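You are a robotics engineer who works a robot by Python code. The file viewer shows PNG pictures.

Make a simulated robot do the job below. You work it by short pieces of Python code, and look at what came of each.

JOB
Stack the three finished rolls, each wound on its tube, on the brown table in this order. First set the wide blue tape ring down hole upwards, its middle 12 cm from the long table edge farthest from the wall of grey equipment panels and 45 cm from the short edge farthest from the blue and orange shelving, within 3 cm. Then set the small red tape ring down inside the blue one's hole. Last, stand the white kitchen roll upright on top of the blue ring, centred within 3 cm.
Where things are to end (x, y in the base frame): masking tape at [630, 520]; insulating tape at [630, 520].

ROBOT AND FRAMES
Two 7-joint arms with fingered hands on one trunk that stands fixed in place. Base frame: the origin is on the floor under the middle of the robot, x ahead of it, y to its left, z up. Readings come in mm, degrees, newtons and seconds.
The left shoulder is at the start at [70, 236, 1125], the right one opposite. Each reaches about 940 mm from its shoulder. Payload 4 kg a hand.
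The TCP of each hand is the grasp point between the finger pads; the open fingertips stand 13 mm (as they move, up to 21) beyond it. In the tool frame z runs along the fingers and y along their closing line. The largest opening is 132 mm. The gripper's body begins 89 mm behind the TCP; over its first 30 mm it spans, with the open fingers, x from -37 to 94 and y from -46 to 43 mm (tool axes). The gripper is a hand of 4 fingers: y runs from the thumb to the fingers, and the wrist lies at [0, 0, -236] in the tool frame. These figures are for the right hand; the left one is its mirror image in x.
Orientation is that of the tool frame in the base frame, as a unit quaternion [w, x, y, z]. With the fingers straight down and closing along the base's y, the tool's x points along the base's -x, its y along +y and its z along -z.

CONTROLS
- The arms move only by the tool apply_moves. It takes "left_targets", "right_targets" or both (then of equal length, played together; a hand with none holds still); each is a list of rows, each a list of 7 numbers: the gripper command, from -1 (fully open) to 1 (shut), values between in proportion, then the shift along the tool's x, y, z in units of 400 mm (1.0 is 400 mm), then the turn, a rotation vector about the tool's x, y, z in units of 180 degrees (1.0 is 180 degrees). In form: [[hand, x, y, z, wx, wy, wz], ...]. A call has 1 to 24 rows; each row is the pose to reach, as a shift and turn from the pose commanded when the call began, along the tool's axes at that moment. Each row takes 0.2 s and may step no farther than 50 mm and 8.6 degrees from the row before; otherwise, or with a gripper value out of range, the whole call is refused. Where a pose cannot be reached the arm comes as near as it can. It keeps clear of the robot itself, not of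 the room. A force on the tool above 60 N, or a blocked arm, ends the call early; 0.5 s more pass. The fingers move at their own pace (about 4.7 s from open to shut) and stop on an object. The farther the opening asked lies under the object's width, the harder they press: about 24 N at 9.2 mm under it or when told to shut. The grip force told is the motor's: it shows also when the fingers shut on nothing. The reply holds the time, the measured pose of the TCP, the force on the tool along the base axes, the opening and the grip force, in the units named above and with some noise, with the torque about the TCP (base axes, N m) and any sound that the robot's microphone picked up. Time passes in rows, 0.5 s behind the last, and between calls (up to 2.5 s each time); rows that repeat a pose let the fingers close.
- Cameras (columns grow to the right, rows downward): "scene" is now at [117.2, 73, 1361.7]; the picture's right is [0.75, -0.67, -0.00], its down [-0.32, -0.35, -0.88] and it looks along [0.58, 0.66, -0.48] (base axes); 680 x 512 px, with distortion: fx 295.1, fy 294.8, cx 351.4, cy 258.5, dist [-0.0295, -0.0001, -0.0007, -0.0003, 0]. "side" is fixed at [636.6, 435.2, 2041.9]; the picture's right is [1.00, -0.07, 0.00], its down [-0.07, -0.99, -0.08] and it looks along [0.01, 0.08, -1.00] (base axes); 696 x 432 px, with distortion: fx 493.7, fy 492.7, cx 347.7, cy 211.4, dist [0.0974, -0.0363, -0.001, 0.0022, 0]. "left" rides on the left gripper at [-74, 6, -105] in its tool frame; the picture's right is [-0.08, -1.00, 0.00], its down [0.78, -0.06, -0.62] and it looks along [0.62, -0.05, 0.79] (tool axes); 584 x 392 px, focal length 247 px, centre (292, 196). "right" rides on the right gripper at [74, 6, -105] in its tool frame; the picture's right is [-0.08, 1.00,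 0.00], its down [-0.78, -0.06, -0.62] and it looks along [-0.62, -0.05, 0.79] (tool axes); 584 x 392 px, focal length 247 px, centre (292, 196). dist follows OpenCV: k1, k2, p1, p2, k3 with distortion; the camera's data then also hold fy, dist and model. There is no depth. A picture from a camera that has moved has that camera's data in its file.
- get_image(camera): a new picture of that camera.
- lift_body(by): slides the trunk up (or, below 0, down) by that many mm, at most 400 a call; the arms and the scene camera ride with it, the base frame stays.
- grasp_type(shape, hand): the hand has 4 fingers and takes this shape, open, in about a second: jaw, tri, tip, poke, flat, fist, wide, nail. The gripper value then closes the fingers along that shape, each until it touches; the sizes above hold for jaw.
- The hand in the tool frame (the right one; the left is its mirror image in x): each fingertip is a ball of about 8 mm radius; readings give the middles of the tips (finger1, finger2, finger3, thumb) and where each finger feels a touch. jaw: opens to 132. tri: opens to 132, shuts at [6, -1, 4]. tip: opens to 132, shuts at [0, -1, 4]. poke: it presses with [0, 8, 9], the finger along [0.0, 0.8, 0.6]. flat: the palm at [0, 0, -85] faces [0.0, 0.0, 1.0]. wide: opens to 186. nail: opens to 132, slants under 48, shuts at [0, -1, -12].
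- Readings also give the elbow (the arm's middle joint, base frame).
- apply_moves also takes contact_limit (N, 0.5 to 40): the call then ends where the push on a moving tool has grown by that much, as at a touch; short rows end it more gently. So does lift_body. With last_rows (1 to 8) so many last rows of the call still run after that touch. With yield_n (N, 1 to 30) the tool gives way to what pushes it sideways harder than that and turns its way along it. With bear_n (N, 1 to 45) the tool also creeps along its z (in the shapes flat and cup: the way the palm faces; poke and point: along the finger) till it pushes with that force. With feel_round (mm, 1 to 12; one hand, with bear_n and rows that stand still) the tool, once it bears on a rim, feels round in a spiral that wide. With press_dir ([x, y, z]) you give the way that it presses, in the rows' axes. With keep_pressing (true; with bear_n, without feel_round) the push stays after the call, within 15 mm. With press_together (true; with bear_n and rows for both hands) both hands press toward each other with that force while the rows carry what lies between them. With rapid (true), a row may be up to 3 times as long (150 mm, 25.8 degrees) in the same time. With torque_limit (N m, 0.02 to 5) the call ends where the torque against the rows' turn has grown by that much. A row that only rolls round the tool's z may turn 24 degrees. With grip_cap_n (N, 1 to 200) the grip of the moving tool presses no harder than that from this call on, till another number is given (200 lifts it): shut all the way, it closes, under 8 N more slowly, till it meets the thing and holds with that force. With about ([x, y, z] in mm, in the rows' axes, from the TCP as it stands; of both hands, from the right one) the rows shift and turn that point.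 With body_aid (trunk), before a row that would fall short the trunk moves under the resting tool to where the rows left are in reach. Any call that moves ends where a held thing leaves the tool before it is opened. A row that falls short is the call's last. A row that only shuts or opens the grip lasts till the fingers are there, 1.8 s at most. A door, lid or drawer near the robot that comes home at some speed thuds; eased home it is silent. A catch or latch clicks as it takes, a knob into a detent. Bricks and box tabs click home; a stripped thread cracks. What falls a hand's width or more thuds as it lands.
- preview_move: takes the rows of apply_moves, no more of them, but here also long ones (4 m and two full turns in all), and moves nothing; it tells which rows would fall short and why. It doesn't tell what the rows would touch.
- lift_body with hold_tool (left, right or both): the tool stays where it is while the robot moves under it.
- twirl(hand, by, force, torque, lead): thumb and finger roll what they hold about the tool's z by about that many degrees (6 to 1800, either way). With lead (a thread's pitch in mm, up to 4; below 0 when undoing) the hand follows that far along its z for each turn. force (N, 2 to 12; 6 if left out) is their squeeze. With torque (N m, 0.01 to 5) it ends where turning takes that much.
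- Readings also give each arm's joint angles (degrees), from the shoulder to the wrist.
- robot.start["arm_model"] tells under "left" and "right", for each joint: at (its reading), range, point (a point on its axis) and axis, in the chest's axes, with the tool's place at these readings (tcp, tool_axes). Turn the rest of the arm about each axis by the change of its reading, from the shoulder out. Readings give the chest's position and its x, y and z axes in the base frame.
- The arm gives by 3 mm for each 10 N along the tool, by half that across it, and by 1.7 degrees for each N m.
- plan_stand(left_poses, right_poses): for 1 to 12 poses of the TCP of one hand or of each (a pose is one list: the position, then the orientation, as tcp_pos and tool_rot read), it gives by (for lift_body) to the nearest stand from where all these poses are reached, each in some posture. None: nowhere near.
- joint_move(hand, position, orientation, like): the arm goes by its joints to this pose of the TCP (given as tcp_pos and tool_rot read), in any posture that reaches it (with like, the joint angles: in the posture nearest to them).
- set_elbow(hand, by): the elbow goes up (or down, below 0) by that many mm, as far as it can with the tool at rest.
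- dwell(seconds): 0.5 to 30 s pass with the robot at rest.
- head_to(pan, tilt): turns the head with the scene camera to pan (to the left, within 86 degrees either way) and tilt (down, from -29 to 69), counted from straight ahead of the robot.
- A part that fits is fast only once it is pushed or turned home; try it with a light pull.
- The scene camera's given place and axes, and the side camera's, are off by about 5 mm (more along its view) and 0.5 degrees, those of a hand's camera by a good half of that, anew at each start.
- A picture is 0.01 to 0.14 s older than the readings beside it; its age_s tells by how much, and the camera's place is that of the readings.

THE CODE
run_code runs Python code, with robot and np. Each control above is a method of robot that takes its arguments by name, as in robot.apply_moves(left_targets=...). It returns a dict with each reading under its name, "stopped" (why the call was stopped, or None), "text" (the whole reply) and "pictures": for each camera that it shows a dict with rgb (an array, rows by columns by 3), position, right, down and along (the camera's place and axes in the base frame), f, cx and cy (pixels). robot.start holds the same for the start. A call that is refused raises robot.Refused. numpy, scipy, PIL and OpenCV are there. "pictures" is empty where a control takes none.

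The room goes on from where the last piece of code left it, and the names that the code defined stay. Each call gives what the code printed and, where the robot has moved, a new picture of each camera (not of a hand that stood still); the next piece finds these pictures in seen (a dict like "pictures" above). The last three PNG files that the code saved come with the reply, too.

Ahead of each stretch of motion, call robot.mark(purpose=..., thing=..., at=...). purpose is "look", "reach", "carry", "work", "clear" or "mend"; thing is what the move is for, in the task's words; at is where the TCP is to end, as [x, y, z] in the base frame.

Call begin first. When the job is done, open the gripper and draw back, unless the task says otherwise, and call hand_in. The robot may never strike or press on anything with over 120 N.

Request:
begin()

```text
The code runs in /workdir/runs/start0.
t: 0.0
left_tcp_pos: [392.0, 419.9, 968.1]
left_tool_rot: [0.0, 0.001, 1.0, -0.001]
left_force: [0.1, 0.1, -0.2]
left_ft_torque: [0.04, -0.01, -0.05]
left_opening: 131.7
left_gripper_force: 0.1
left_shape: jaw
left_fingertips: [[-23.6, 73.7, 4.9], [0.2, 73.5, 5.5], [23.2, 73.4, 5.6], [0.5, -76.2, 4.1]]
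left_joint angles: [-3.3, 127.8, 7.6, 123.0, -69.6, 32.5, -137.2]
left_elbow: [112.2, 506.7, 1335.9]
right_tcp_pos: [632.7, 19.6, 962.4]
right_tool_rot: [-0.001, -0.001, 1.0, -0.001]
right_force: [-0.3, -0.8, -0.5]
right_ft_torque: [0.0, -0.01, -0.01]
right_opening: 131.9
right_gripper_force: 0.1
right_shape: jaw
right_fingertips: [[22.7, 74.9, 5.3], [-0.3, 73.3, 5.6], [-22.7, 73.7, 5.4], [0.2, -74.9, 4.6]]
right_joint angles: [116.2, -11.8, -121.9, 44.7, -83.5, 44.0, 51.5]
right_elbow: [377.2, -136.7, 1258.4]
trunk travel left (down, up): [-604.0, 336.0]
chest position: [3.8, 2.3, 1123.4]
chest axes: [[1.0, 0.0004, -0.0033], [-0.0004, 1.0, -0.002], [0.0033, 0.002, 1.0]]
head pan, tilt: [48.2, 28.2]
at 0 s; pictures: scene, right, left, side
```

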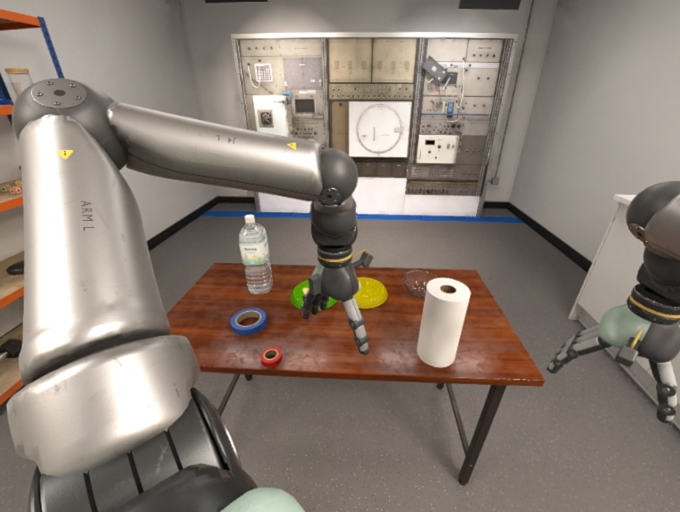

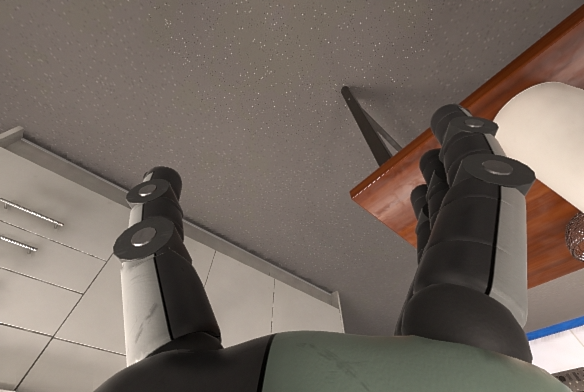

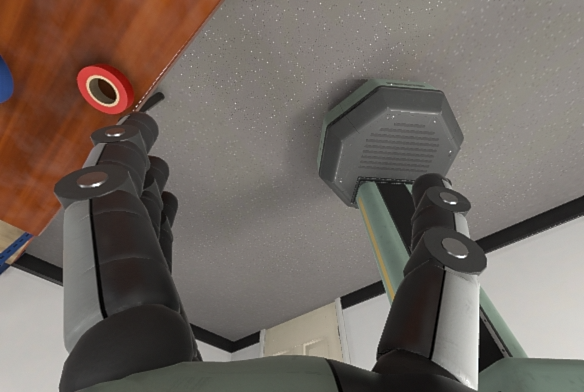

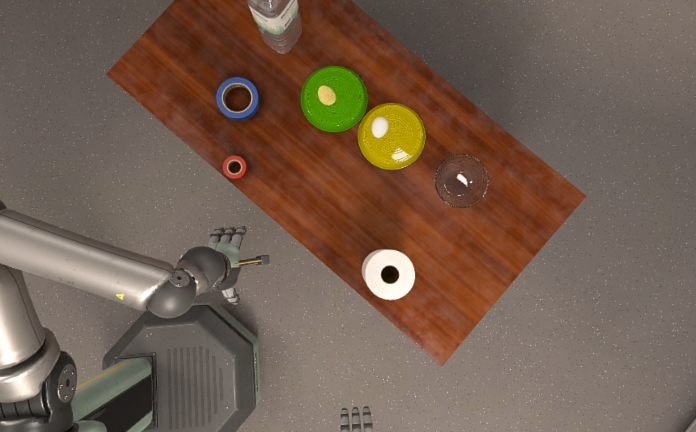

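```python
import numpy as np, cv2, os
from PIL import Image
S=robot.start
print([k for k in S.keys()])
for k,p in S['pictures'].items():
    print(k,{a:(b if a!='rgb' else b.shape) for a,b in p.items()})
print(S['arm_model'])
print(os.getcwd(), os.listdir('.'))
def up(p,name,box=None,s=3):
    im=Image.fromarray(p['rgb'])
    if box: im=im.crop(box)
    im=im.resize((im.width*s,im.height*s),Image.BICUBIC); im.save(name)
up(S['pictures']['side'],'side.png',s=2)
up(S['pictures']['scene'],'scene.png',(150,190,560,420),4)
up(S['pictures']['left'],'left.png',s=2)
```

```text
['stopped', 'text', 't', 'left_tcp_pos', 'left_tool_rot', 'left_force', 'left_ft_torque', 'left_opening', 'left_gripper_force', 'left_shape', 'left_fingertips', 'left_joint angles', 'left_elbow', 'right_tcp_pos', 'right_tool_rot', 'right_force', 'right_ft_torque', 'right_opening', 'right_gripper_force', 'right_shape', 'right_fingertips', 'right_joint angles', 'right_elbow', 'trunk travel left (down, up)', 'chest position', 'chest axes', 'head pan, tilt', 'pictures', 'arm_model']
scene {'position': array([ 117.2,   73. , 1361.7]), 'right': array([ 0.7462, -0.6658, -0.0011]), 'down': array([-0.3179, -0.3548, -0.8792]), 'along': array([ 0.5849,  0.6564, -0.4764]), 'f': 295.1, 'cx': 351.4, 'cy': 258.5, 'fy': 294.8, 'dist': array([-0.0295, -0.0001, -0.0007, -0.0003,  0.    ]), 'model': 'radial', 'age_s': 0.044, 'rgb': (512, 680, 3)}
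right {'position': array([ 555.8,   26.4, 1068.9]), 'right': array([ 0.0766,  0.9971, -0.0028]), 'down': array([ 0.7856, -0.0586,  0.616 ]), 'along': array([ 0.614 , -0.0494, -0.7877]), 'f': 247.4, 'cx': 292.0, 'cy': 196.0, 'age_s': 0.032, 'rgb': (392, 584, 3)}
left {'position': array([ 467.9,  426.3, 1073.8]), 'right': array([ 7.76e-02, -9.97e-01, -2.00e-04]), 'down': array([-0.7847, -0.0612,  0.6168]), 'along': array([-0.6149, -0.0477, -0.7872]), 'f': 247.4, 'cx': 292.0, 'cy': 196.0, 'age_s': 0.039, 'rgb': (392, 584, 3)}
side {'position': array([ 636.6,  435.2, 2041.9]), 'right': array([ 0.9973, -0.0729,  0.    ]), 'down': array([-0.0727, -0.9943, -0.0785]), 'along': array([ 0.0057,  0.0783, -0.9969]), 'f': 493.7, 'cx': 347.7, 'cy': 211.4, 'fy': 492.7, 'dist': array([ 0.0974, -0.0363, -0.001 ,  0.0022,  0.    ]), 'model': 'radial', 'age_s': 0.098, 'rgb': (432, 696, 3)}
{'left': {'at': [-3.32, 127.77, 7.65, 123.01, -69.56, 32.46, -137.17], 'range': [[-66.0, 170.0], [-23.0, 147.0], [-147.0, 147.0], [2.0, 144.0], [-84.0, 84.0], [-115.0, 115.0], [-172.0, 172.0]], 'point': [[66.3, 160.1, 0.8], [66.3, 233.3, 1.0], [69.8, 315.6, 64.9], [109.2, 504.9, 215.5], [355.8, 384.7, 150.9], [384.8, 415.8, 84.9], [385.1, 415.9, 29.9]], 'axis': [[0.0, -1.0, -0.002], [0.9985, 0.0001, -0.0546], [-0.0334, -0.7892, -0.6132], [0.0901, 0.6086, -0.7883], [-0.5703, -0.6174, -0.5419], [-0.7336, 0.6795, -0.0022], [-0.0057, -0.003, 1.0]], 'slides': [False, False, False, False, False, False, False], 'tcp': [386.2, 416.5, -151.4], 'tool_axes': [[-1.0, -0.0004, -0.0057], [-0.0004, 1.0, 0.003], [0.0057, 0.003, -1.0]]}, 'right': {'at': [116.24, -11.76, -121.87, 44.71, -83.52, 43.99, 51.53], 'range': [[-66.0, 170.0], [-23.0, 147.0], [-147.0, 147.0], [2.0, 144.0], [-84.0, 84.0], [-115.0, 115.0], [-172.0,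 172.0]], 'point': [[66.3, -164.5, 0.2], [66.3, -237.7, 0.0], [157.7, -216.6, 45.5], [373.3, -141.1, 134.3], [581.3, 49.3, 135.0], [624.3, 15.6, 78.7], [624.6, 15.7, 23.7]], 'axis': [[0.0, -1.0, -0.002], [0.4451, 0.0018, -0.8955], [0.8767, 0.2029, 0.4362], [-0.4744, 0.5155, 0.7136], [0.5599, -0.4489, 0.6965], [0.6215, 0.7834, 0.0054], [0.0055, 0.0025, -1.0]], 'slides': [False, False, False, False, False, False, False], 'tcp': [625.6, 16.2, -157.7], 'tool_axes': [[-1.0, -0.0007, -0.0055], [-0.0007, 1.0, 0.0025], [0.0055, 0.0025, -1.0]]}}
/workdir/runs/start0 ['now.json', '.link', '.new', '.mark', '.shown', 'printed.txt', 'pics']
at 0 s; pictures: side.png, scene.png, left.png
```

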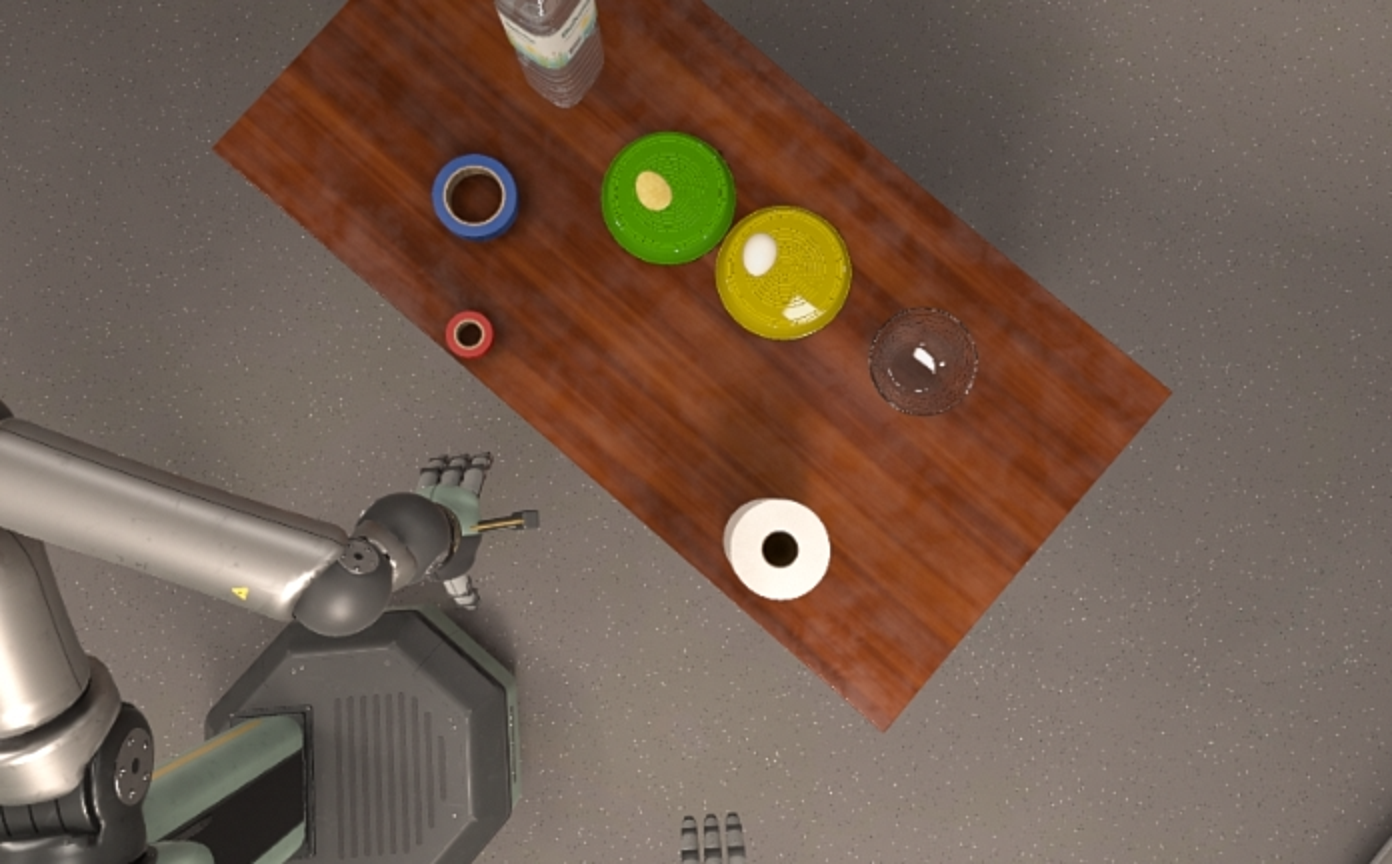

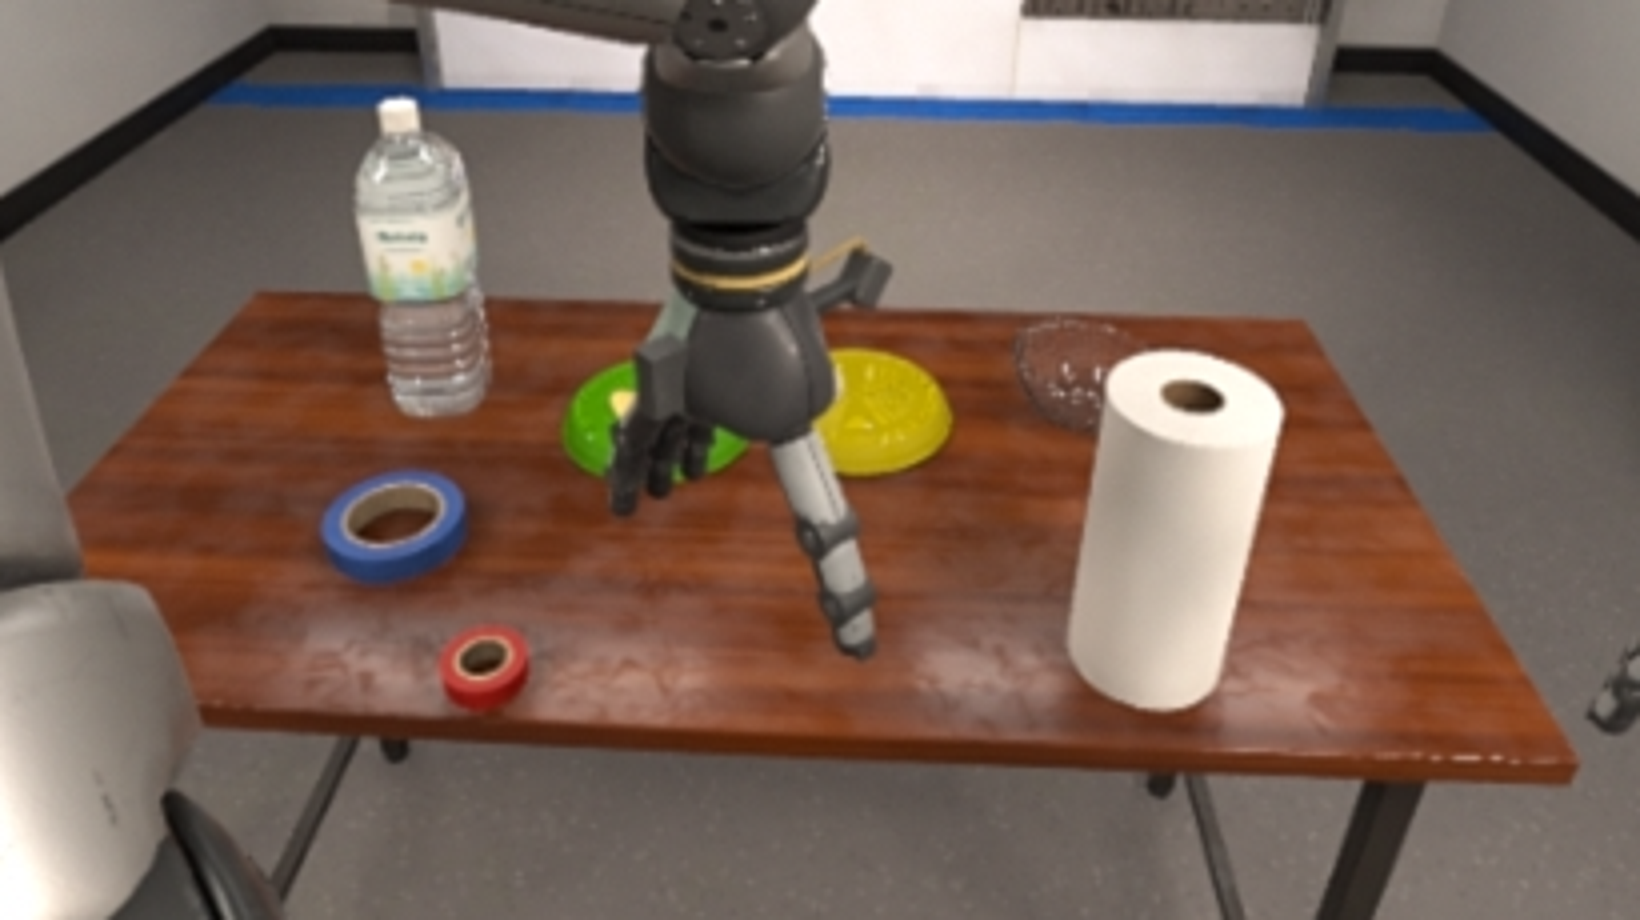

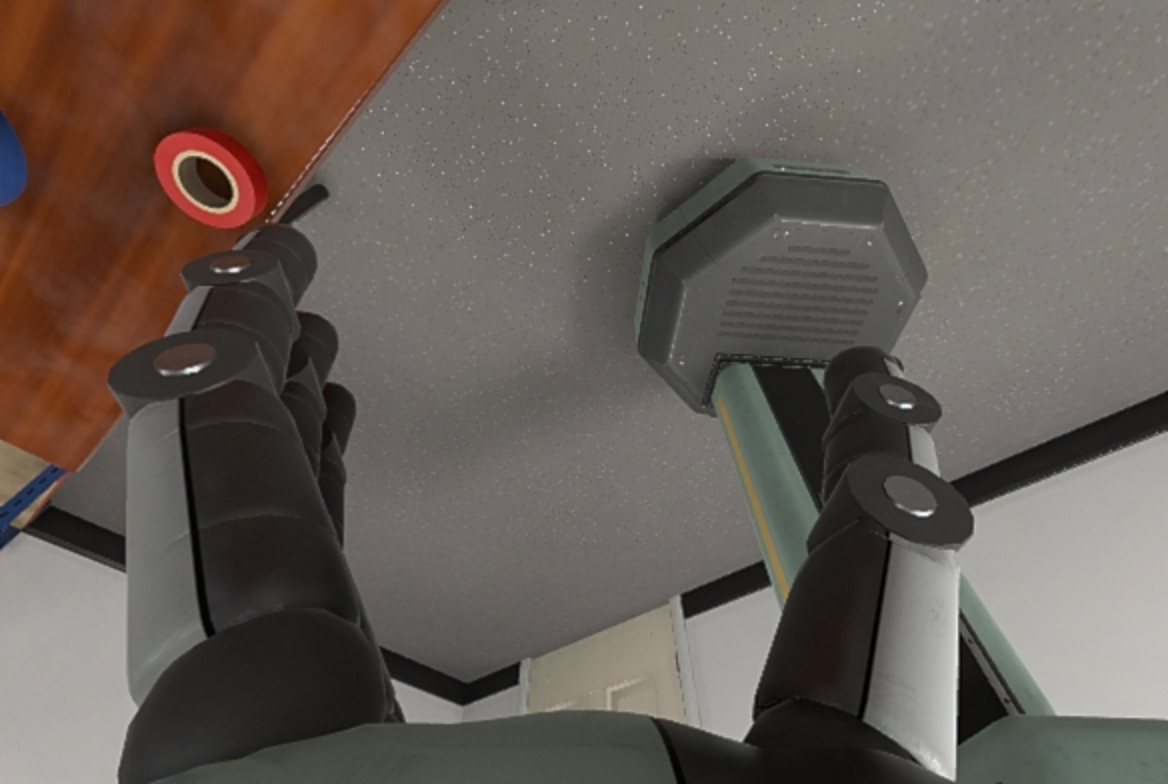

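```python
from scipy.spatial.transform import Rotation as Rot, Slerp
from scipy.optimize import least_squares
def KD(p):
    K=np.array([[p['f'],0,p['cx']],[0,p.get('fy',p['f']),p['cy']],[0,0,1.]])
    D=np.array(p.get('dist',np.zeros(5)),float)
    return K,D
def Rc(p): return np.array([p['right'],p['down'],p['along']],float)
def ray(p,u,v):
    K,D=KD(p)
    x=cv2.undistortPoints(np.array([[[u,v]]],float),K,D)[0,0]
    d=Rc(p).T@np.array([x[0],x[1],1.]); return np.array(p['position'],float),d/np.linalg.norm(d)
def proj(p,X):
    K,D=KD(p); X=np.atleast_2d(np.array(X,float))
    Y=(X-p['position'])@Rc(p).T
    uv,_=cv2.projectPoints(Y,np.zeros(3),np.zeros(3),K,D); return uv[:,0]
def onz(p,u,v,z):
    o,d=ray(p,u,v); return o+d*(z-o[2])/d[2]
def tri(*obs):
    A=np.zeros((3,3));b=np.zeros(3);rs=[]
    for p,u,v in obs:
        o,d=ray(p,u,v);M=np.eye(3)-np.outer(d,d);A+=M;b+=M@o;rs.append((o,M))
    X=np.linalg.solve(A,b); return X.round(1),[round(float(np.linalg.norm(M@(X-o))),1) for o,M in rs]
P0=S['pictures']; sc,sd,lf,rt=P0['scene'],P0['side'],P0['left'],P0['right']
def s4(x,y): return (sc,150+(x+.5)/4-.5,190+(y+.5)/4-.5)
def d2(x,y): return (sd,(x+.5)/2-.5,(y+.5)/2-.5)
def l2(x,y): return (lf,(x+.5)/2-.5,(y+.5)/2-.5)
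print('near right',tri(s4(1577,763),d2(885,731)), tri(s4(1577,763),d2(885,731),(rt,350,192)))
print('far right',tri(s4(1304,321),d2(1171,392)))
print('near left',tri(l2(77,471),d2(213,149)))
print('blue top',tri(s4(394,513),d2(474,195)))
print('red top',tri(s4(484,657),d2(469,333)),tri(s4(484,657),d2(469,333),l2(205,181)))
print('roll top',tri(s4(1193,396),d2(780,549)))
def grid(p,name,box,s=8,step=10):
    im=Image.fromarray(p['rgb']).crop(box); im=np.array(im.resize((im.width*s,im.height*s),Image.BICUBIC))
    for x in range(box[0]-box[0]%step+step,box[2],step):
        X=int((x-box[0]+.5)*s); cv2.line(im,(X,0),(X,8),(0,255,255),1); cv2.putText(im,str(x),(X-12,20),0,.4,(0,255,255),1)
    for y in range(box[1]-box[1]%step+step,box[3],step):
        Y=int((y-box[1]+.5)*s); cv2.line(im,(0,Y),(8,Y),(0,255,255),1); cv2.putText(im,str(y),(10,Y+4),0,.4,(0,255,255),1)
    Image.fromarray(im).save(name); return im
grid(sd,'a.png',(200,65,290,195),8)
grid(sc,'b.png',(220,295,300,375),12)
grid(lf,'c.png',(0,40,150,130),8)
```

```text
near right (array([861.4, 119.7, 697.3]), [3.6, 3.6]) (array([860.8, 117.8, 689. ]), [7.4, 4.7, 8.4])
far right (array([1280.7,  540.4,  694.3]), [4.6, 4.6])
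near left (array([ 10.1, 966.4, 688.3]), [0.4, 0.4])
blue top (array([368. , 869. , 725.9]), [0.2, 0.2])
red top (array([349. , 682.6, 720.6]), [0.6, 0.6]) (array([350. , 682.9, 716.5]), [2.3, 2.5, 3.7])
roll top (array([725.1, 376.9, 930.2]), [2.1, 2.1])
at 0 s; pictures: a.png, b.png, c.png
```

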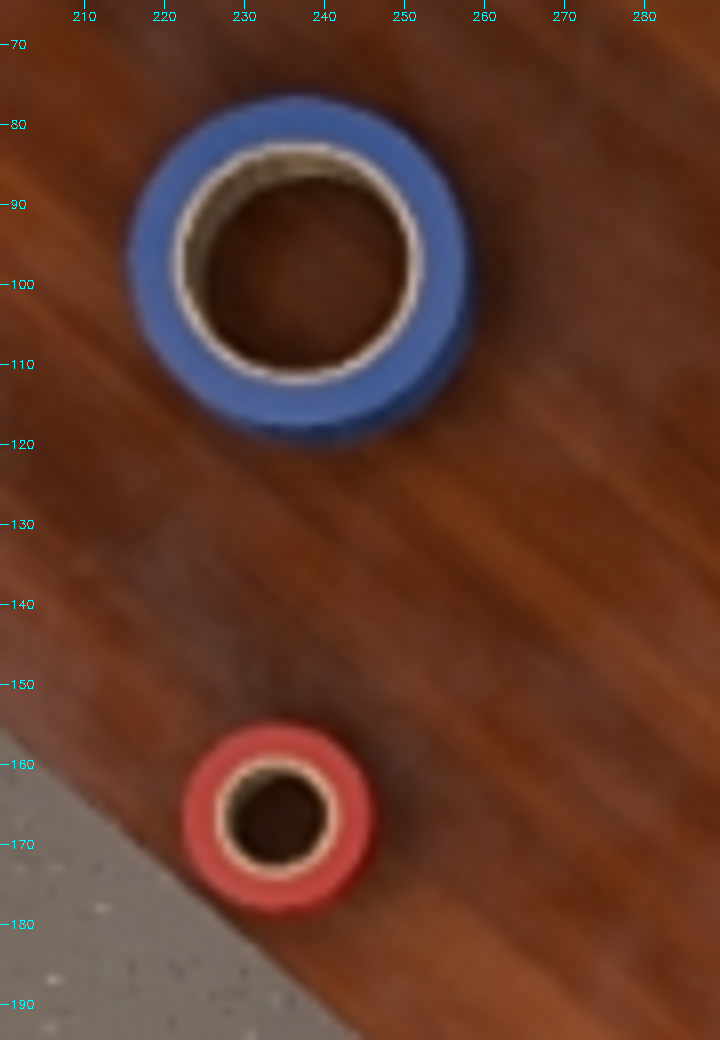

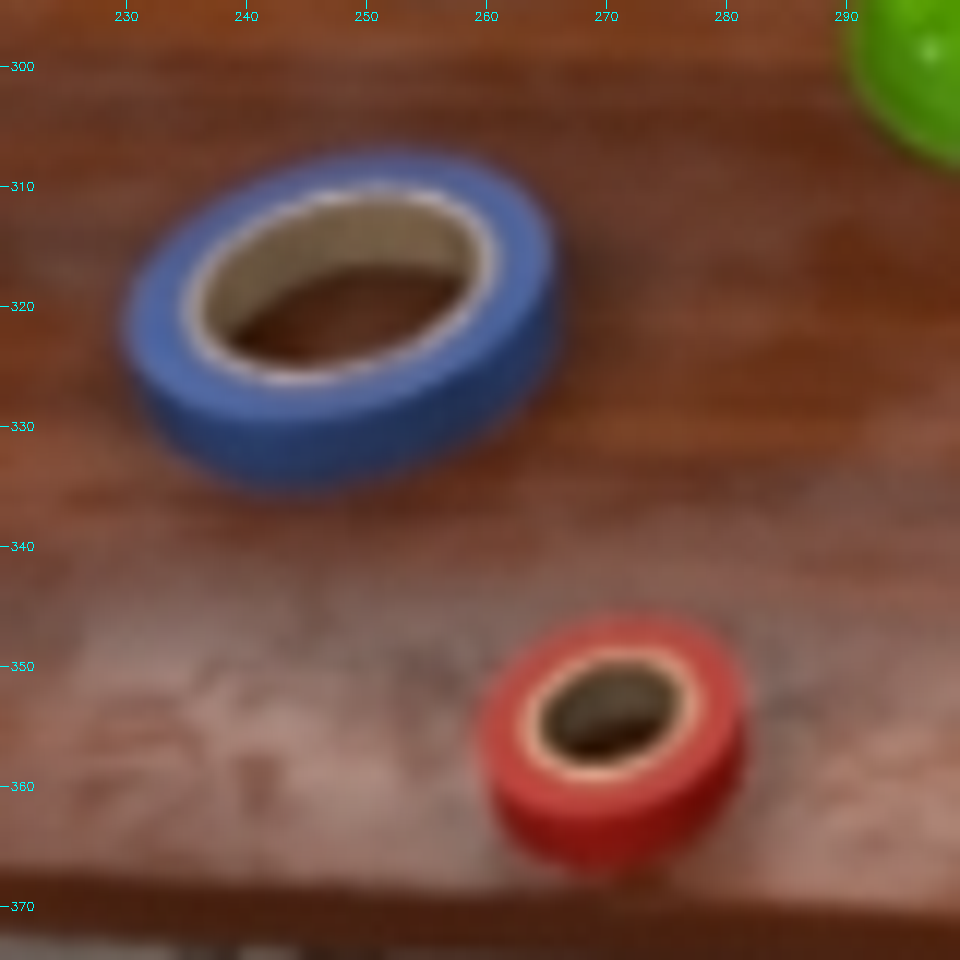

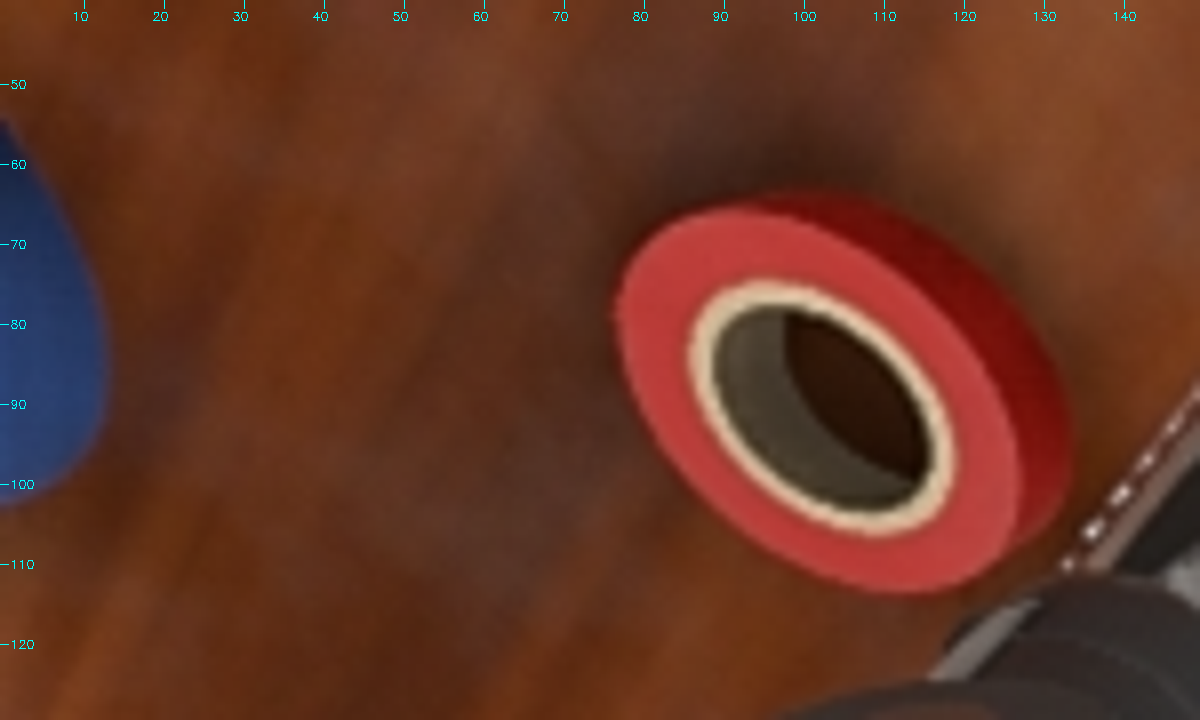

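```python
from scipy.ndimage import map_coordinates, gaussian_filter
def avgimg(cam,n=6):
    ps=[robot.get_image(camera=cam) for _ in range(n)]
    ps=[q['pictures'][cam] if 'pictures' in q else q for q in ps]
    p=dict(ps[0]); p['rgb']=np.mean([q['rgb'].astype(float) for q in ps],0).round().astype(np.uint8)
    for k in ['position','right','down','along']: p[k]=np.mean([q[k] for q in ps],0)
    return p
A0={c:avgimg(c) for c in ['scene','side','left','right']}
def circ(c,r,z,n=90):
    t=np.linspace(0,2*np.pi,n,endpoint=False); return np.c_[c[0]+r*np.cos(t),c[1]+r*np.sin(t),np.full(n,z)]
def overlay(p,name,box,curves,s=8):
    im=Image.fromarray(p['rgb']).crop(box); im=np.array(im.resize((im.width*s,im.height*s),Image.BICUBIC))
    for C in curves:
        uv=proj(p,C)
        for u,v in uv: cv2.circle(im,(int(round((u-box[0]+.5)*s)),int(round((v-box[1]+.5)*s))),1,(0,255,0),-1)
    if name: Image.fromarray(im).save(name)
    return im
def fitc(P):
    P=np.array(P)[:,:2]; A=np.c_[2*P,np.ones(len(P))]; x=np.linalg.lstsq(A,(P**2).sum(1),rcond=None)[0]
    r=np.sqrt(x[2]+x[0]**2+x[1]**2); return x[:2].round(1),round(r,1),np.std(np.linalg.norm(P-x[:2],axis=1)).round(2)
def pts(p,box,s,L,z): return [onz(p,box[0]+x/s-.5,box[1]+y/s-.5,z) for x,y in L]
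zb,zr=722,713
print('side blue out',fitc(pts(sd,(200,65),8,[(127,262),(297,95),(468,262),(297,427),(177,143),(418,143),(177,380)],zb)))
print('side blue in',fitc(pts(sd,(200,65),8,[(184,262),(297,153),(410,262),(297,372)],zb)))
print('side red out',fitc(pts(sd,(200,65),8,[(182,817),(276,722),(371,817),(276,910)],zr)))
print('side red in',fitc(pts(sd,(200,65),8,[(226,817),(277,767),(328,817),(277,867)],zr)))
print('scene blue out',fitc(pts(sc,(220,295),12,[(123,325),(390,148),(556,255),(280,420),(200,208),(480,362)],zb)))
print('scene blue in',fitc(pts(sc,(220,295),12,[(200,310),(375,198),(480,260),(305,371)],zb)))
print('scene red out',fitc(pts(sc,(220,295),12,[(478,740),(635,612),(745,697),(590,816)],zr)))
for z in (709,713,717):
    print(z,'left red out',fitc(pts(lf,(0,40),8,[(615,315),(735,208),(900,275),(1020,480),(910,592),(720,515),(650,235),(985,565)],z)),
      'in',fitc(pts(lf,(0,40),8,[(713,360),(775,304),(870,345),(931,455),(872,512),(770,465)],z)))
zt=692
c1=onz(*d2(885,731),zt);c2=onz(*d2(213,149),zt);c3=onz(*d2(1171,392),zt)
e1=(c2-c1)/np.linalg.norm(c2-c1);e2=(c3-c1)/np.linalg.norm(c3-c1)
print(c1,c2,c3,np.linalg.norm(c2-c1),np.linalg.norm(c3-c1),e1@e2,'target',c1+450*e1+120*e2)
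# heights: outer bottom edge points
def hfit(p,box,s,L,c,r,z0):
    out=[]
    for x,y in L:
        zs=np.arange(z0-50,z0-3,.1); 
        d=[abs(np.linalg.norm(pts(p,box,s,[(x,y)],z)[0][:2]-c)-r) for z in zs]; out.append(round(z0-zs[np.argmin(d)],1))
    return out
c,r,_=fitc(pts(sc,(220,295),12,[(123,325),(390,148),(556,255),(280,420),(200,208),(480,362)],zb))
print('blue h',hfit(sc,(220,295),12,[(290,492),(450,452)],c,r,zb))
c,r,_=fitc(pts(sc,(220,295),12,[(200,310),(375,198),(480,260),(305,371)],zb))
print('blue h in',hfit(sc,(220,295),12,[(385,264),(300,283)],c,r,zb))
c,r,_=fitc(pts(sc,(220,295),12,[(478,740),(635,612),(745,697),(590,816)],zr))
print('red h',hfit(sc,(220,295),12,[(600,873)],c,r,zr))
c,r,_=fitc(pts(lf,(0,40),8,[(713,360),(775,304),(870,345),(931,455),(872,512),(770,465)],zr))
print('red h in',hfit(lf,(0,40),8,[(800,390),(850,445)],c,r,zr))
grid(A0['side'],'a.png',(350,235,430,315),10)
grid(A0['scene'],'b.png',(400,265,490,380),8)
grid(A0['scene'],'c.png',(285,230,395,365),7)
```

```text
side blue out (array([366.9, 870.7]), np.float64(57.2), np.float64(0.18))
side blue in (array([366.7, 870.2]), np.float64(37.8), np.float64(0.21))
side red out (array([346.3, 683.8]), np.float64(31.9), np.float64(0.21))
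side red in (array([346.4, 683.4]), np.float64(17.1), np.float64(0.01))
scene blue out (array([370.2, 875.1]), np.float64(58.3), np.float64(0.46))
scene blue in (array([368.9, 873.6]), np.float64(37.1), np.float64(0.26))
scene red out (array([352.2, 690. ]), np.float64(32.2), np.float64(0.58))
709 left red out (array([349.3, 684.7]), np.float64(32.1), np.float64(0.12)) in (array([349.4, 684.3]), np.float64(17.2), np.float64(0.26))
713 left red out (array([350.6, 681.9]), np.float64(31.8), np.float64(0.12)) in (array([350.7, 681.5]), np.float64(17.0), np.float64(0.25))
717 left red out (array([351.9, 679. ]), np.float64(31.4), np.float64(0.12)) in (array([352. , 678.6]), np.float64(16.8), np.float64(0.25))
[863.51686735 114.89490966 692.        ] [ 12.19317539 965.14029987 692.        ] [1284.09218867  536.59724912  692.        ] 1203.1912782571394 595.5807787441454 0.0007043490929305987 target [629.8564341  517.85752782 692.        ]
blue h [np.float64(25.0), np.float64(23.8)]
blue h in [np.float64(24.3), np.float64(23.8)]
red h [np.float64(19.7)]
red h in [np.float64(19.6), np.float64(20.0)]
at 0 s; pictures: a.png, b.png, c.png
```

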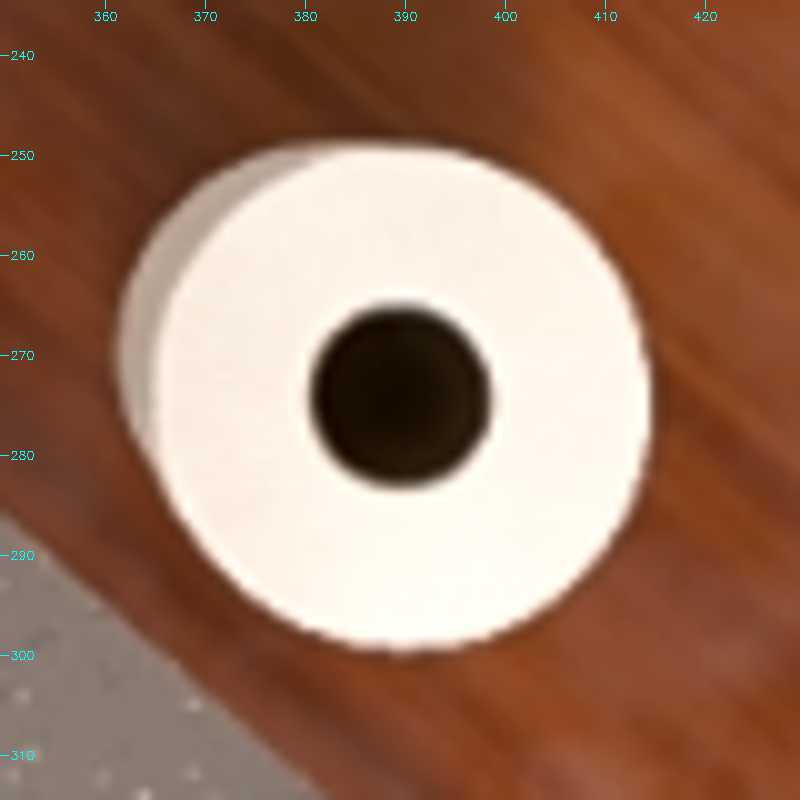

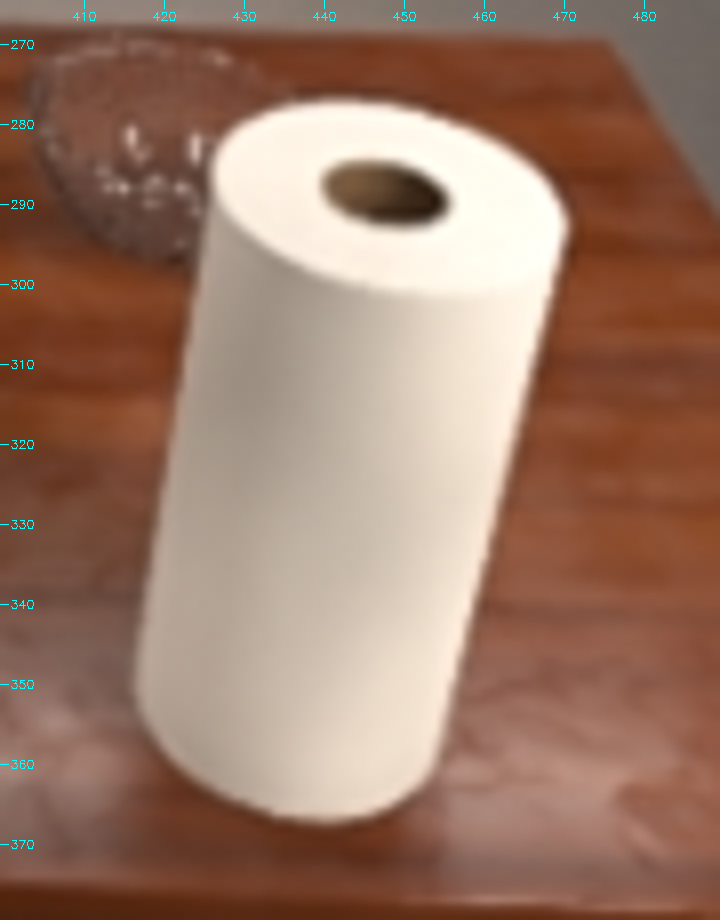

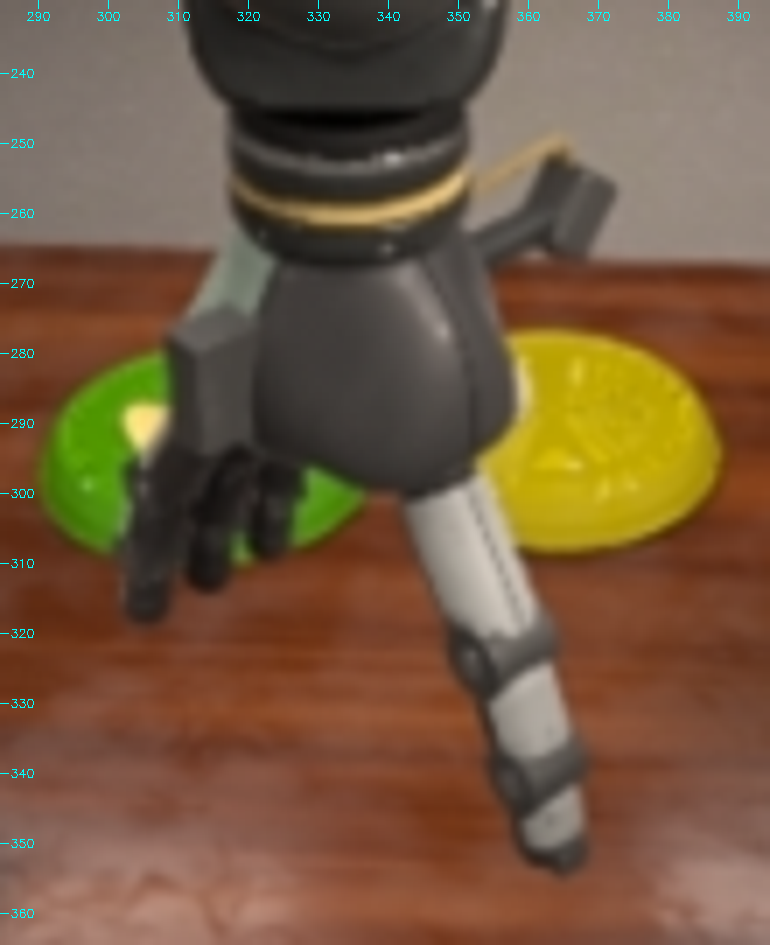

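```python
zt=692
print('bottle cap',onz(*s4(398,103),zt+320),'bottle base front',onz(*s4(440,416),zt),'side base',onz(*d2(566,107),zt),onz(*d2(603,62),zt))
print('green',onz(*d2(668,198),zt+10),onz(*d2(601,198),zt+10),'yellow',onz(*d2(783,273),zt+10),'bowl',onz(*d2(923,361),zt+50))
for z in (922,926,930):
    print(z,'roll side',fitc(pts(sd,(350,235),10,[(152,398),(402,144),(654,398),(402,652),(580,220),(580,577),(224,577)],z)),
     'scene',fitc(pts(sc,(400,265),8,[(211,172),(345,98),(569,228),(450,297),(480,130),(300,262)],z)))
def Rt(az,out=0,side=0):
    # az: azimuth of the camera side (-x tool); out: fingers lean toward the camera side; side: fingers lean toward +y tool
    R0=Rot.from_euler('z',az,degrees=True)*Rot.from_quat([0,1,0,0])
    return R0*Rot.from_euler('x',-side,degrees=True)*Rot.from_euler('y',-out,degrees=True)
def q(R): x=R.as_quat(); return [x[3],x[0],x[1],x[2]]
def Rq(w): return Rot.from_quat([w[1],w[2],w[3],w[0]])
print(Rt(0,10,0).as_matrix().round(2),Rt(0,0,10).as_matrix().round(2))
cmd={'p':np.array(S['left_tcp_pos'],float),'R':Rq(S['left_tool_rot'])}
def rows(poses):
    out=[]
    for g,p,R in poses:
        out.append([float(g)]+list(map(float,cmd['R'].inv().apply(np.array(p,float)-cmd['p'])/400))+list(map(float,(cmd['R'].inv()*R).as_rotvec()/np.pi)))
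    return out
for tilt in (0,6,10,14):
    seq=[(-1,[380,650,900],Rt(32,tilt/2)),(-1,[364,862,780],Rt(65,tilt)),(-1,[368,873,712],Rt(65,tilt)),(-1,[400,830,770],Rt(65,tilt)),(-1,[630,520,760],Rt(50,tilt)),(-1,[630,520,712],Rt(50,tilt))]
    r=robot.preview_move(left_targets=rows(seq)); print(tilt,r['text'])
print(r.keys())
```

```text
bottle cap [ 492.07357958 1020.37604037 1012.        ] bottle base front [ 479.07850228 1019.75528497  692.        ] side base [495.9772453  995.39627807 692.        ] [ 551.69956267 1055.11927465  692.        ]
green [628.50535935 854.57346704 702.        ] [536.41071303 861.14236882 702.        ] yellow [778.52671961 738.51867906 702.        ] bowl [948.53251716 597.76072296 742.        ]
922 roll side (array([726.7, 374.9]), np.float64(56.5), np.float64(0.26)) scene (array([736.7, 384.8]), np.float64(57.1), np.float64(0.86))
926 roll side (array([726.4, 375.1]), np.float64(56.3), np.float64(0.26)) scene (array([731.1, 382. ]), np.float64(56.5), np.float64(0.85))
930 roll side (array([726. , 375.3]), np.float64(56.1), np.float64(0.26)) scene (array([725.5, 379.2]), np.float64(56.0), np.float64(0.84))
[[-0.98  0.    0.17]
 [ 0.    1.    0.  ]
 [-0.17  0.   -0.98]] [[-1.    0.    0.  ]
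 [ 0.    0.98  0.17]
 [ 0.    0.17 -0.98]]
0 left hand would fall short: row 2, 3, 4, 5, 6 (row 2: joint 1 at its end (1 is at the shoulder); short by 11.0 mm and 1.0 degrees; another posture of the arm reaches the last pose; with body_aid the robot looks for a place from which the rows are in reach)
left fingertips at the last pose, as now bent (base frame): [[587.0, 586.0, 709.0], [572.0, 568.0, 709.0], [558.0, 550.0, 709.0], [688.0, 472.0, 710.0]]
6 left hand would fall short: row 3, 4, 6 (row 3: joint 1 at its end (1 is at the shoulder); short by 46.0 mm and 0.0 degrees; another posture of the arm reaches the last pose; with body_aid the robot looks for a place from which the rows are in reach)
left fingertips at the last pose, as now bent (base frame): [[587.0, 586.0, 711.0], [573.0, 568.0, 709.0], [558.0, 551.0, 707.0], [688.0, 472.0, 710.0]]
10 left hand would fall short: row 3, 6 (row 3: joint 1 at its end (1 is at the shoulder); short by 23.0 mm and 0.0 degrees; another posture of the arm reaches the last pose; with body_aid the robot looks for a place from which the rows are in reach)
left fingertips at the last pose, as now bent (base frame): [[587.0, 586.0, 713.0], [573.0, 569.0, 709.0], [558.0, 551.0, 705.0], [688.0, 472.0, 710.0]]
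14 left hand would fall short: row 3, 6 (row 3: joint 1 at its end (1 is at the shoulder); short by 5.0 mm and 0.0 degrees; another posture of the arm reaches the last pose; with body_aid the robot looks for a place from which the rows are in reach)
left fingertips at the last pose, as now bent (base frame): [[587.0, 586.0, 715.0], [573.0, 569.0, 709.0], [559.0, 552.0, 704.0], [688.0, 473.0, 710.0]]
dict_keys(['stopped', 'text', 'left hand would fall short', 'left fingertips at the last pose, as now bent (base frame)', 'pictures'])
at 0 s; pictures: scene, side
```

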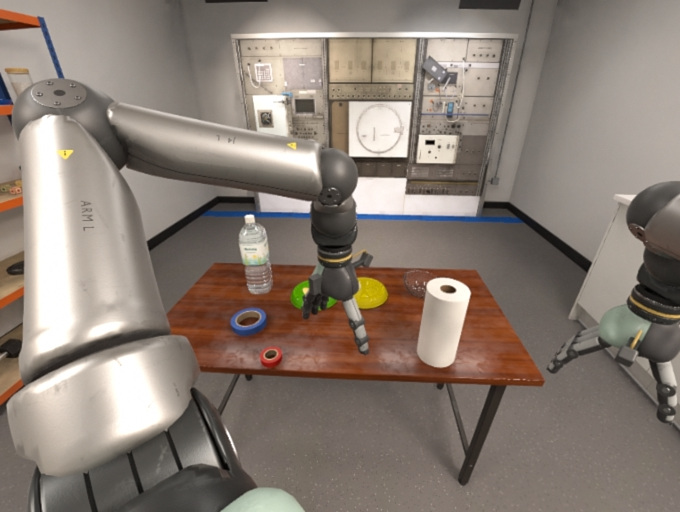

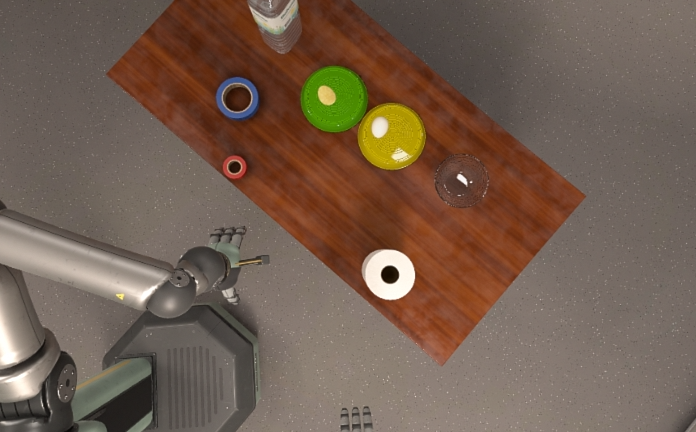

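```python
AM=S['arm_model']['left']; at=np.array(AM['at']); rng=np.array(AM['range']); PT=np.array(AM['point']); AX=np.array(AM['axis']); AX/=np.linalg.norm(AX,axis=1)[:,None]
chp=np.array(S['chest position'],float); chR=np.array(S['chest axes'],float).T
def rod(a,t):
    K=np.array([[0,-a[2],a[1]],[a[2],0,-a[0]],[-a[1],a[0],0]]); return np.eye(3)+np.sin(t)*K+(1-np.cos(t))*K@K
def fk(j,dz=0,full=False):
    R=np.eye(3);t=np.zeros(3);P=[];A=[]
    for i in range(7):
        P.append(R@PT[i]+t);A.append(R@AX[i])
        Ri=rod(AX[i],np.radians(j[i]-at[i])); ti=PT[i]-Ri@PT[i]
        t=R@ti+t;R=R@Ri
    o=chp+[0,0,dz]
    p=chR@(R@np.array(AM['tcp'])+t)+o; M=chR@R@np.array(AM['tool_axes']).T
    if full: return p,M,np.array(P)@chR.T+o,np.array(A)@chR.T
    return p,M
print(fk(at))
def ik(p,R,j0,dz=0,it=60):
    j=np.array(j0,float);Rm=R.as_matrix()
    for _ in range(it):
        x,M,P,A=fk(j,dz,True)
        e=np.r_[np.array(p)-x,300*Rot.from_matrix(Rm@M.T).as_rotvec()]
        if np.linalg.norm(e)<.05: break
        J=np.r_[np.cross(A,x-P).T,300*A.T]
        d=np.degrees(J.T@np.linalg.solve(J@J.T+100*np.eye(6),e)); d*=min(1,15/abs(d).max())
        j=np.clip(j+d,rng[:,0],rng[:,1])
    return j,np.linalg.norm(e)
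def marg(j): return np.minimum(j-rng[:,0],rng[:,1]-j).min()
rs=np.random.RandomState(0)
def sols(p,R,dz=0,n=60):
    out=[]
    for _ in range(n):
        j,e=ik(p,R,rs.uniform(rng[:,0],rng[:,1]),dz)
        if e<1 and all(abs(j-k).max()>18 for k in out): out.append(j)
    return sorted(out,key=lambda j:j[2])
for nm,p,R in [('blue10',[368,873,712],Rt(65,10)),('red',[350,684,714],Rt(50,0)),('tgt',[630,520,712],Rt(30,10)),('roll',[726,376,905],Rt(12,10))]:
    for dz in (0,-150):
        print(nm,dz)
        for j in sols(p,R,dz): print('   ',j.round(0),round(marg(j)),fk(j,dz,True)[2][3].round())
print(robot.plan_stand(left_poses=[[368,873,712]+q(Rt(65,10)),[350,684,714]+q(Rt(50,0)),[630,520,712]+q(Rt(30,10)),[726,376,905]+q(Rt(12,10))])['text'])
```

```text
(array([389.33378, 418.65168, 969.89254]), array([[-1.00001865e+00, -7.90100000e-04,  2.39880000e-03],
       [-8.11400000e-04,  1.00000584e+00,  1.00228000e-03],
       [-2.39920000e-03,  1.00132000e-03, -1.00002481e+00]]))
blue10 0
    [  73.   63. -134.   11.  -47.   47. -137.] 9 [ 236.  533. 1050.]
    [ 50.  65.  14.   5. -46. -59. 137.] 3 [ 196.  554. 1059.]
    [ 31.  57.  45.  27. -38. -76. 127.] 25 [178. 538. 988.]
    [ 55.  52.  48.  15.  47. -66.  43.] 13 [ 240.  525. 1030.]
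    [ 29.  51.  51.  37. -19. -83. 108.] 32 [186. 520. 958.]
blue10 -150
    [-47. 125. -46.  51.  14.  52. -79.] 19 [ 218.  532. 1082.]
    [ -42.  120.  -27.   49.  -26.   51. -111.] 24 [ 198.  544. 1074.]
    [ 87.  71. -18.   2. -67. -66. 153.] 0 [194. 561. 996.]
    [ -47.  116.  -10.   41.  -46.   47. -129.] 19 [ 197.  551. 1052.]
    [ 66.  71.  12.  13. -68. -78. 154.] 11 [181. 566. 958.]
    [ -66.  115.   19.   23.  -66.   44. -149.] 0 [ 222.  547. 1009.]
    [ 66.  56.  21.  23.  66. -89.  30.] 18 [249. 531. 925.]
    [ 88.  59.  23.   2.  67. -66.  27.] 0 [241. 539. 996.]
    [  45.   55.   29.   42.   44. -101.   53.] 14 [222. 529. 863.]
    [  38.   53.   44.   51.    5. -103.   86.] 12 [206. 525. 835.]
    [ 48.  63.  45.  31. -60. -96. 143.] 19 [188. 555. 897.]
    [109.  62. 122.  20.  67.  45. -29.] 17 [ 206.  555. 1002.]
    [127.  54. 127.  46.  33.  50. -62.] 20 [ 228.  532. 1067.]
    [136.  56. 140.  51.  -2.  52. -91.] 7 [ 209.  536. 1084.]
red 0
    [ 128.   90. -147.   77.  -72.    4. -143.] 0 [ 100.  583. 1114.]
    [  91.   90. -110.   77.  -72.    4. -143.] 12 [ 100.  583. 1114.]
    [  57.   90.  -76.   77.  -72.    4. -143.] 12 [ 100.  583. 1113.]
    [-66. 144. -50.  84.  37.  24. -75.] 0 [ 322.  459. 1214.]
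    [-55. 137. -41.  86.  16.  28. -88.] 10 [ 278.  490. 1242.]
    [ -39.  122.  -28.   86.  -19.   28. -110.] 25 [ 201.  538. 1239.]
    [  -2.   90.  -16.   77.  -72.    4. -143.] 12 [ 100.  583. 1112.]
    [ -66.   90.   47.   77.  -72.    4. -143.] 0 [ 100.  583. 1114.]
    [  16.   23.   55.   87.   -1. -114.   83.] 1 [172. 395. 831.]
    [ 88.  26. 107.  76.  74.   2. -52.] 10 [ 370.  413. 1106.]
    [103.  31. 121.  81.  55.  17. -64.] 26 [ 352.  435. 1172.]
    [ 135.   52.  147.   87.   -6.   29. -101.] 0 [ 230.  520. 1247.]
red -150
    [-27. 143. -48.  94.  -1.  42. -99.] 4 [ 209.  464. 1198.]
    [ -15.  132.  -37.   92.  -31.   39. -115.] 15 [ 152.  506. 1179.]
    [  -6.  121.  -28.   88.  -56.   31. -128.] 26 [ 113.  542. 1134.]
    [104.  23.  92.  82.  84.  14. -55.] 0 [ 368.  400. 1047.]
    [125.  25. 110.  89.  54.  32. -69.] 30 [ 323.  410. 1139.]
    [ 160.   43.  139.   93.  -20.   40. -109.] 8 [ 172.  489. 1190.]
tgt 0
    [ 104.   44. -147.   65.  -43.   19. -121.] 0 [ 331.  463. 1162.]
    [  95.   49. -125.   61.  -56.   11. -133.] 22 [ 319.  480. 1128.]
    [  82.   51.  -97.   56.  -68.   -2. -144.] 16 [ 309.  487. 1087.]
    [  62.   48.  -50.   49.  -81.  -30. -160.] 3 [ 301.  477. 1023.]
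    [ 42.  17.   8.  57.  65. -96.  39.] 19 [316. 343. 901.]
    [ 37.  17.  12.  66.  38. -97.  63.] 18 [291. 345. 877.]
    [ 49.  15.  13.  49.  81. -88.  20.] 3 [343. 329. 928.]
    [ 34.  16.  19.  70.   8. -98.  88.] 17 [280. 343. 867.]
    [ 35.  16.  26.  69. -18. -98. 108.] 17 [282. 345. 869.]
    [ 44.  24.  26.  51. -77. -91. 162.] 7 [306. 391. 920.]
    [ 66.   3.  59.  47.  84. -41.  -8.] 0 [392. 284. 999.]
    [ 80.   1.  93.  54.  73. -10. -23.] 11 [ 411.  274. 1064.]
    [ 93.   4. 121.  61.  56.  11. -41.] 26 [ 415.  289. 1128.]
    [105.  13. 147.  68.  30.  25. -63.] 0 [ 400.  330. 1184.]
tgt -150
    [ 122.   45. -147.   70.  -59.   24. -127.] 0 [ 301.  470. 1089.]
    [ 113.   50. -125.   65.  -73.   13. -136.] 11 [ 299.  487. 1051.]
    [ -50.  147.    4.   76.  -31.   35. -108.] 0 [ 312.  424. 1139.]
    [ -54.  138.   23.   72.  -51.   29. -121.] 9 [ 303.  458. 1108.]
    [ -66.  130.   52.   66.  -72.   15. -135.] 0 [ 299.  486. 1055.]
    [ 95.  -0.  90.  60.  84.  -0. -30.] 0 [ 416.  266. 1006.]
    [116.   5. 128.  72.  51.  29. -52.] 19 [ 388.  288. 1107.]
    [123.  10. 143.  76.  30.  36. -66.] 4 [ 366.  316. 1139.]
roll 0
    [ 117.   23. -147.   54.  -56.   39. -133.] 0 [ 373.  355. 1248.]
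    [ 103.   26. -108.   36.  -83.   13. -157.] 1 [ 389.  360. 1190.]
    [  59.   13.   -4.   63.   24. -114.   72.] 1 [376. 313. 975.]
    [  58.   10.    8.   65.   -4. -113.   93.] 2 [376. 299. 968.]
    [  60.    7.   17.   62.  -27. -114.  110.] 1 [381. 289. 976.]
    [103.  -2. 107.  38.  81.  17. -25.] 3 [ 411.  251. 1195.]
    [112.  -2. 129.  50.  64.  35. -40.] 18 [ 401.  248. 1234.]
    [118.   0. 145.  58.  45.  43. -56.] 2 [ 389.  257. 1264.]
roll -150
    [ 102.    6.  -18.    2.   77. -107.   19.] 0 [ 403.  259. 1074.]
    [  99.   17.   23.    7.  -78. -115.  161.] 0 [ 390.  348. 1056.]
by: -100.0
at 0 s; pictures: scene, side
```

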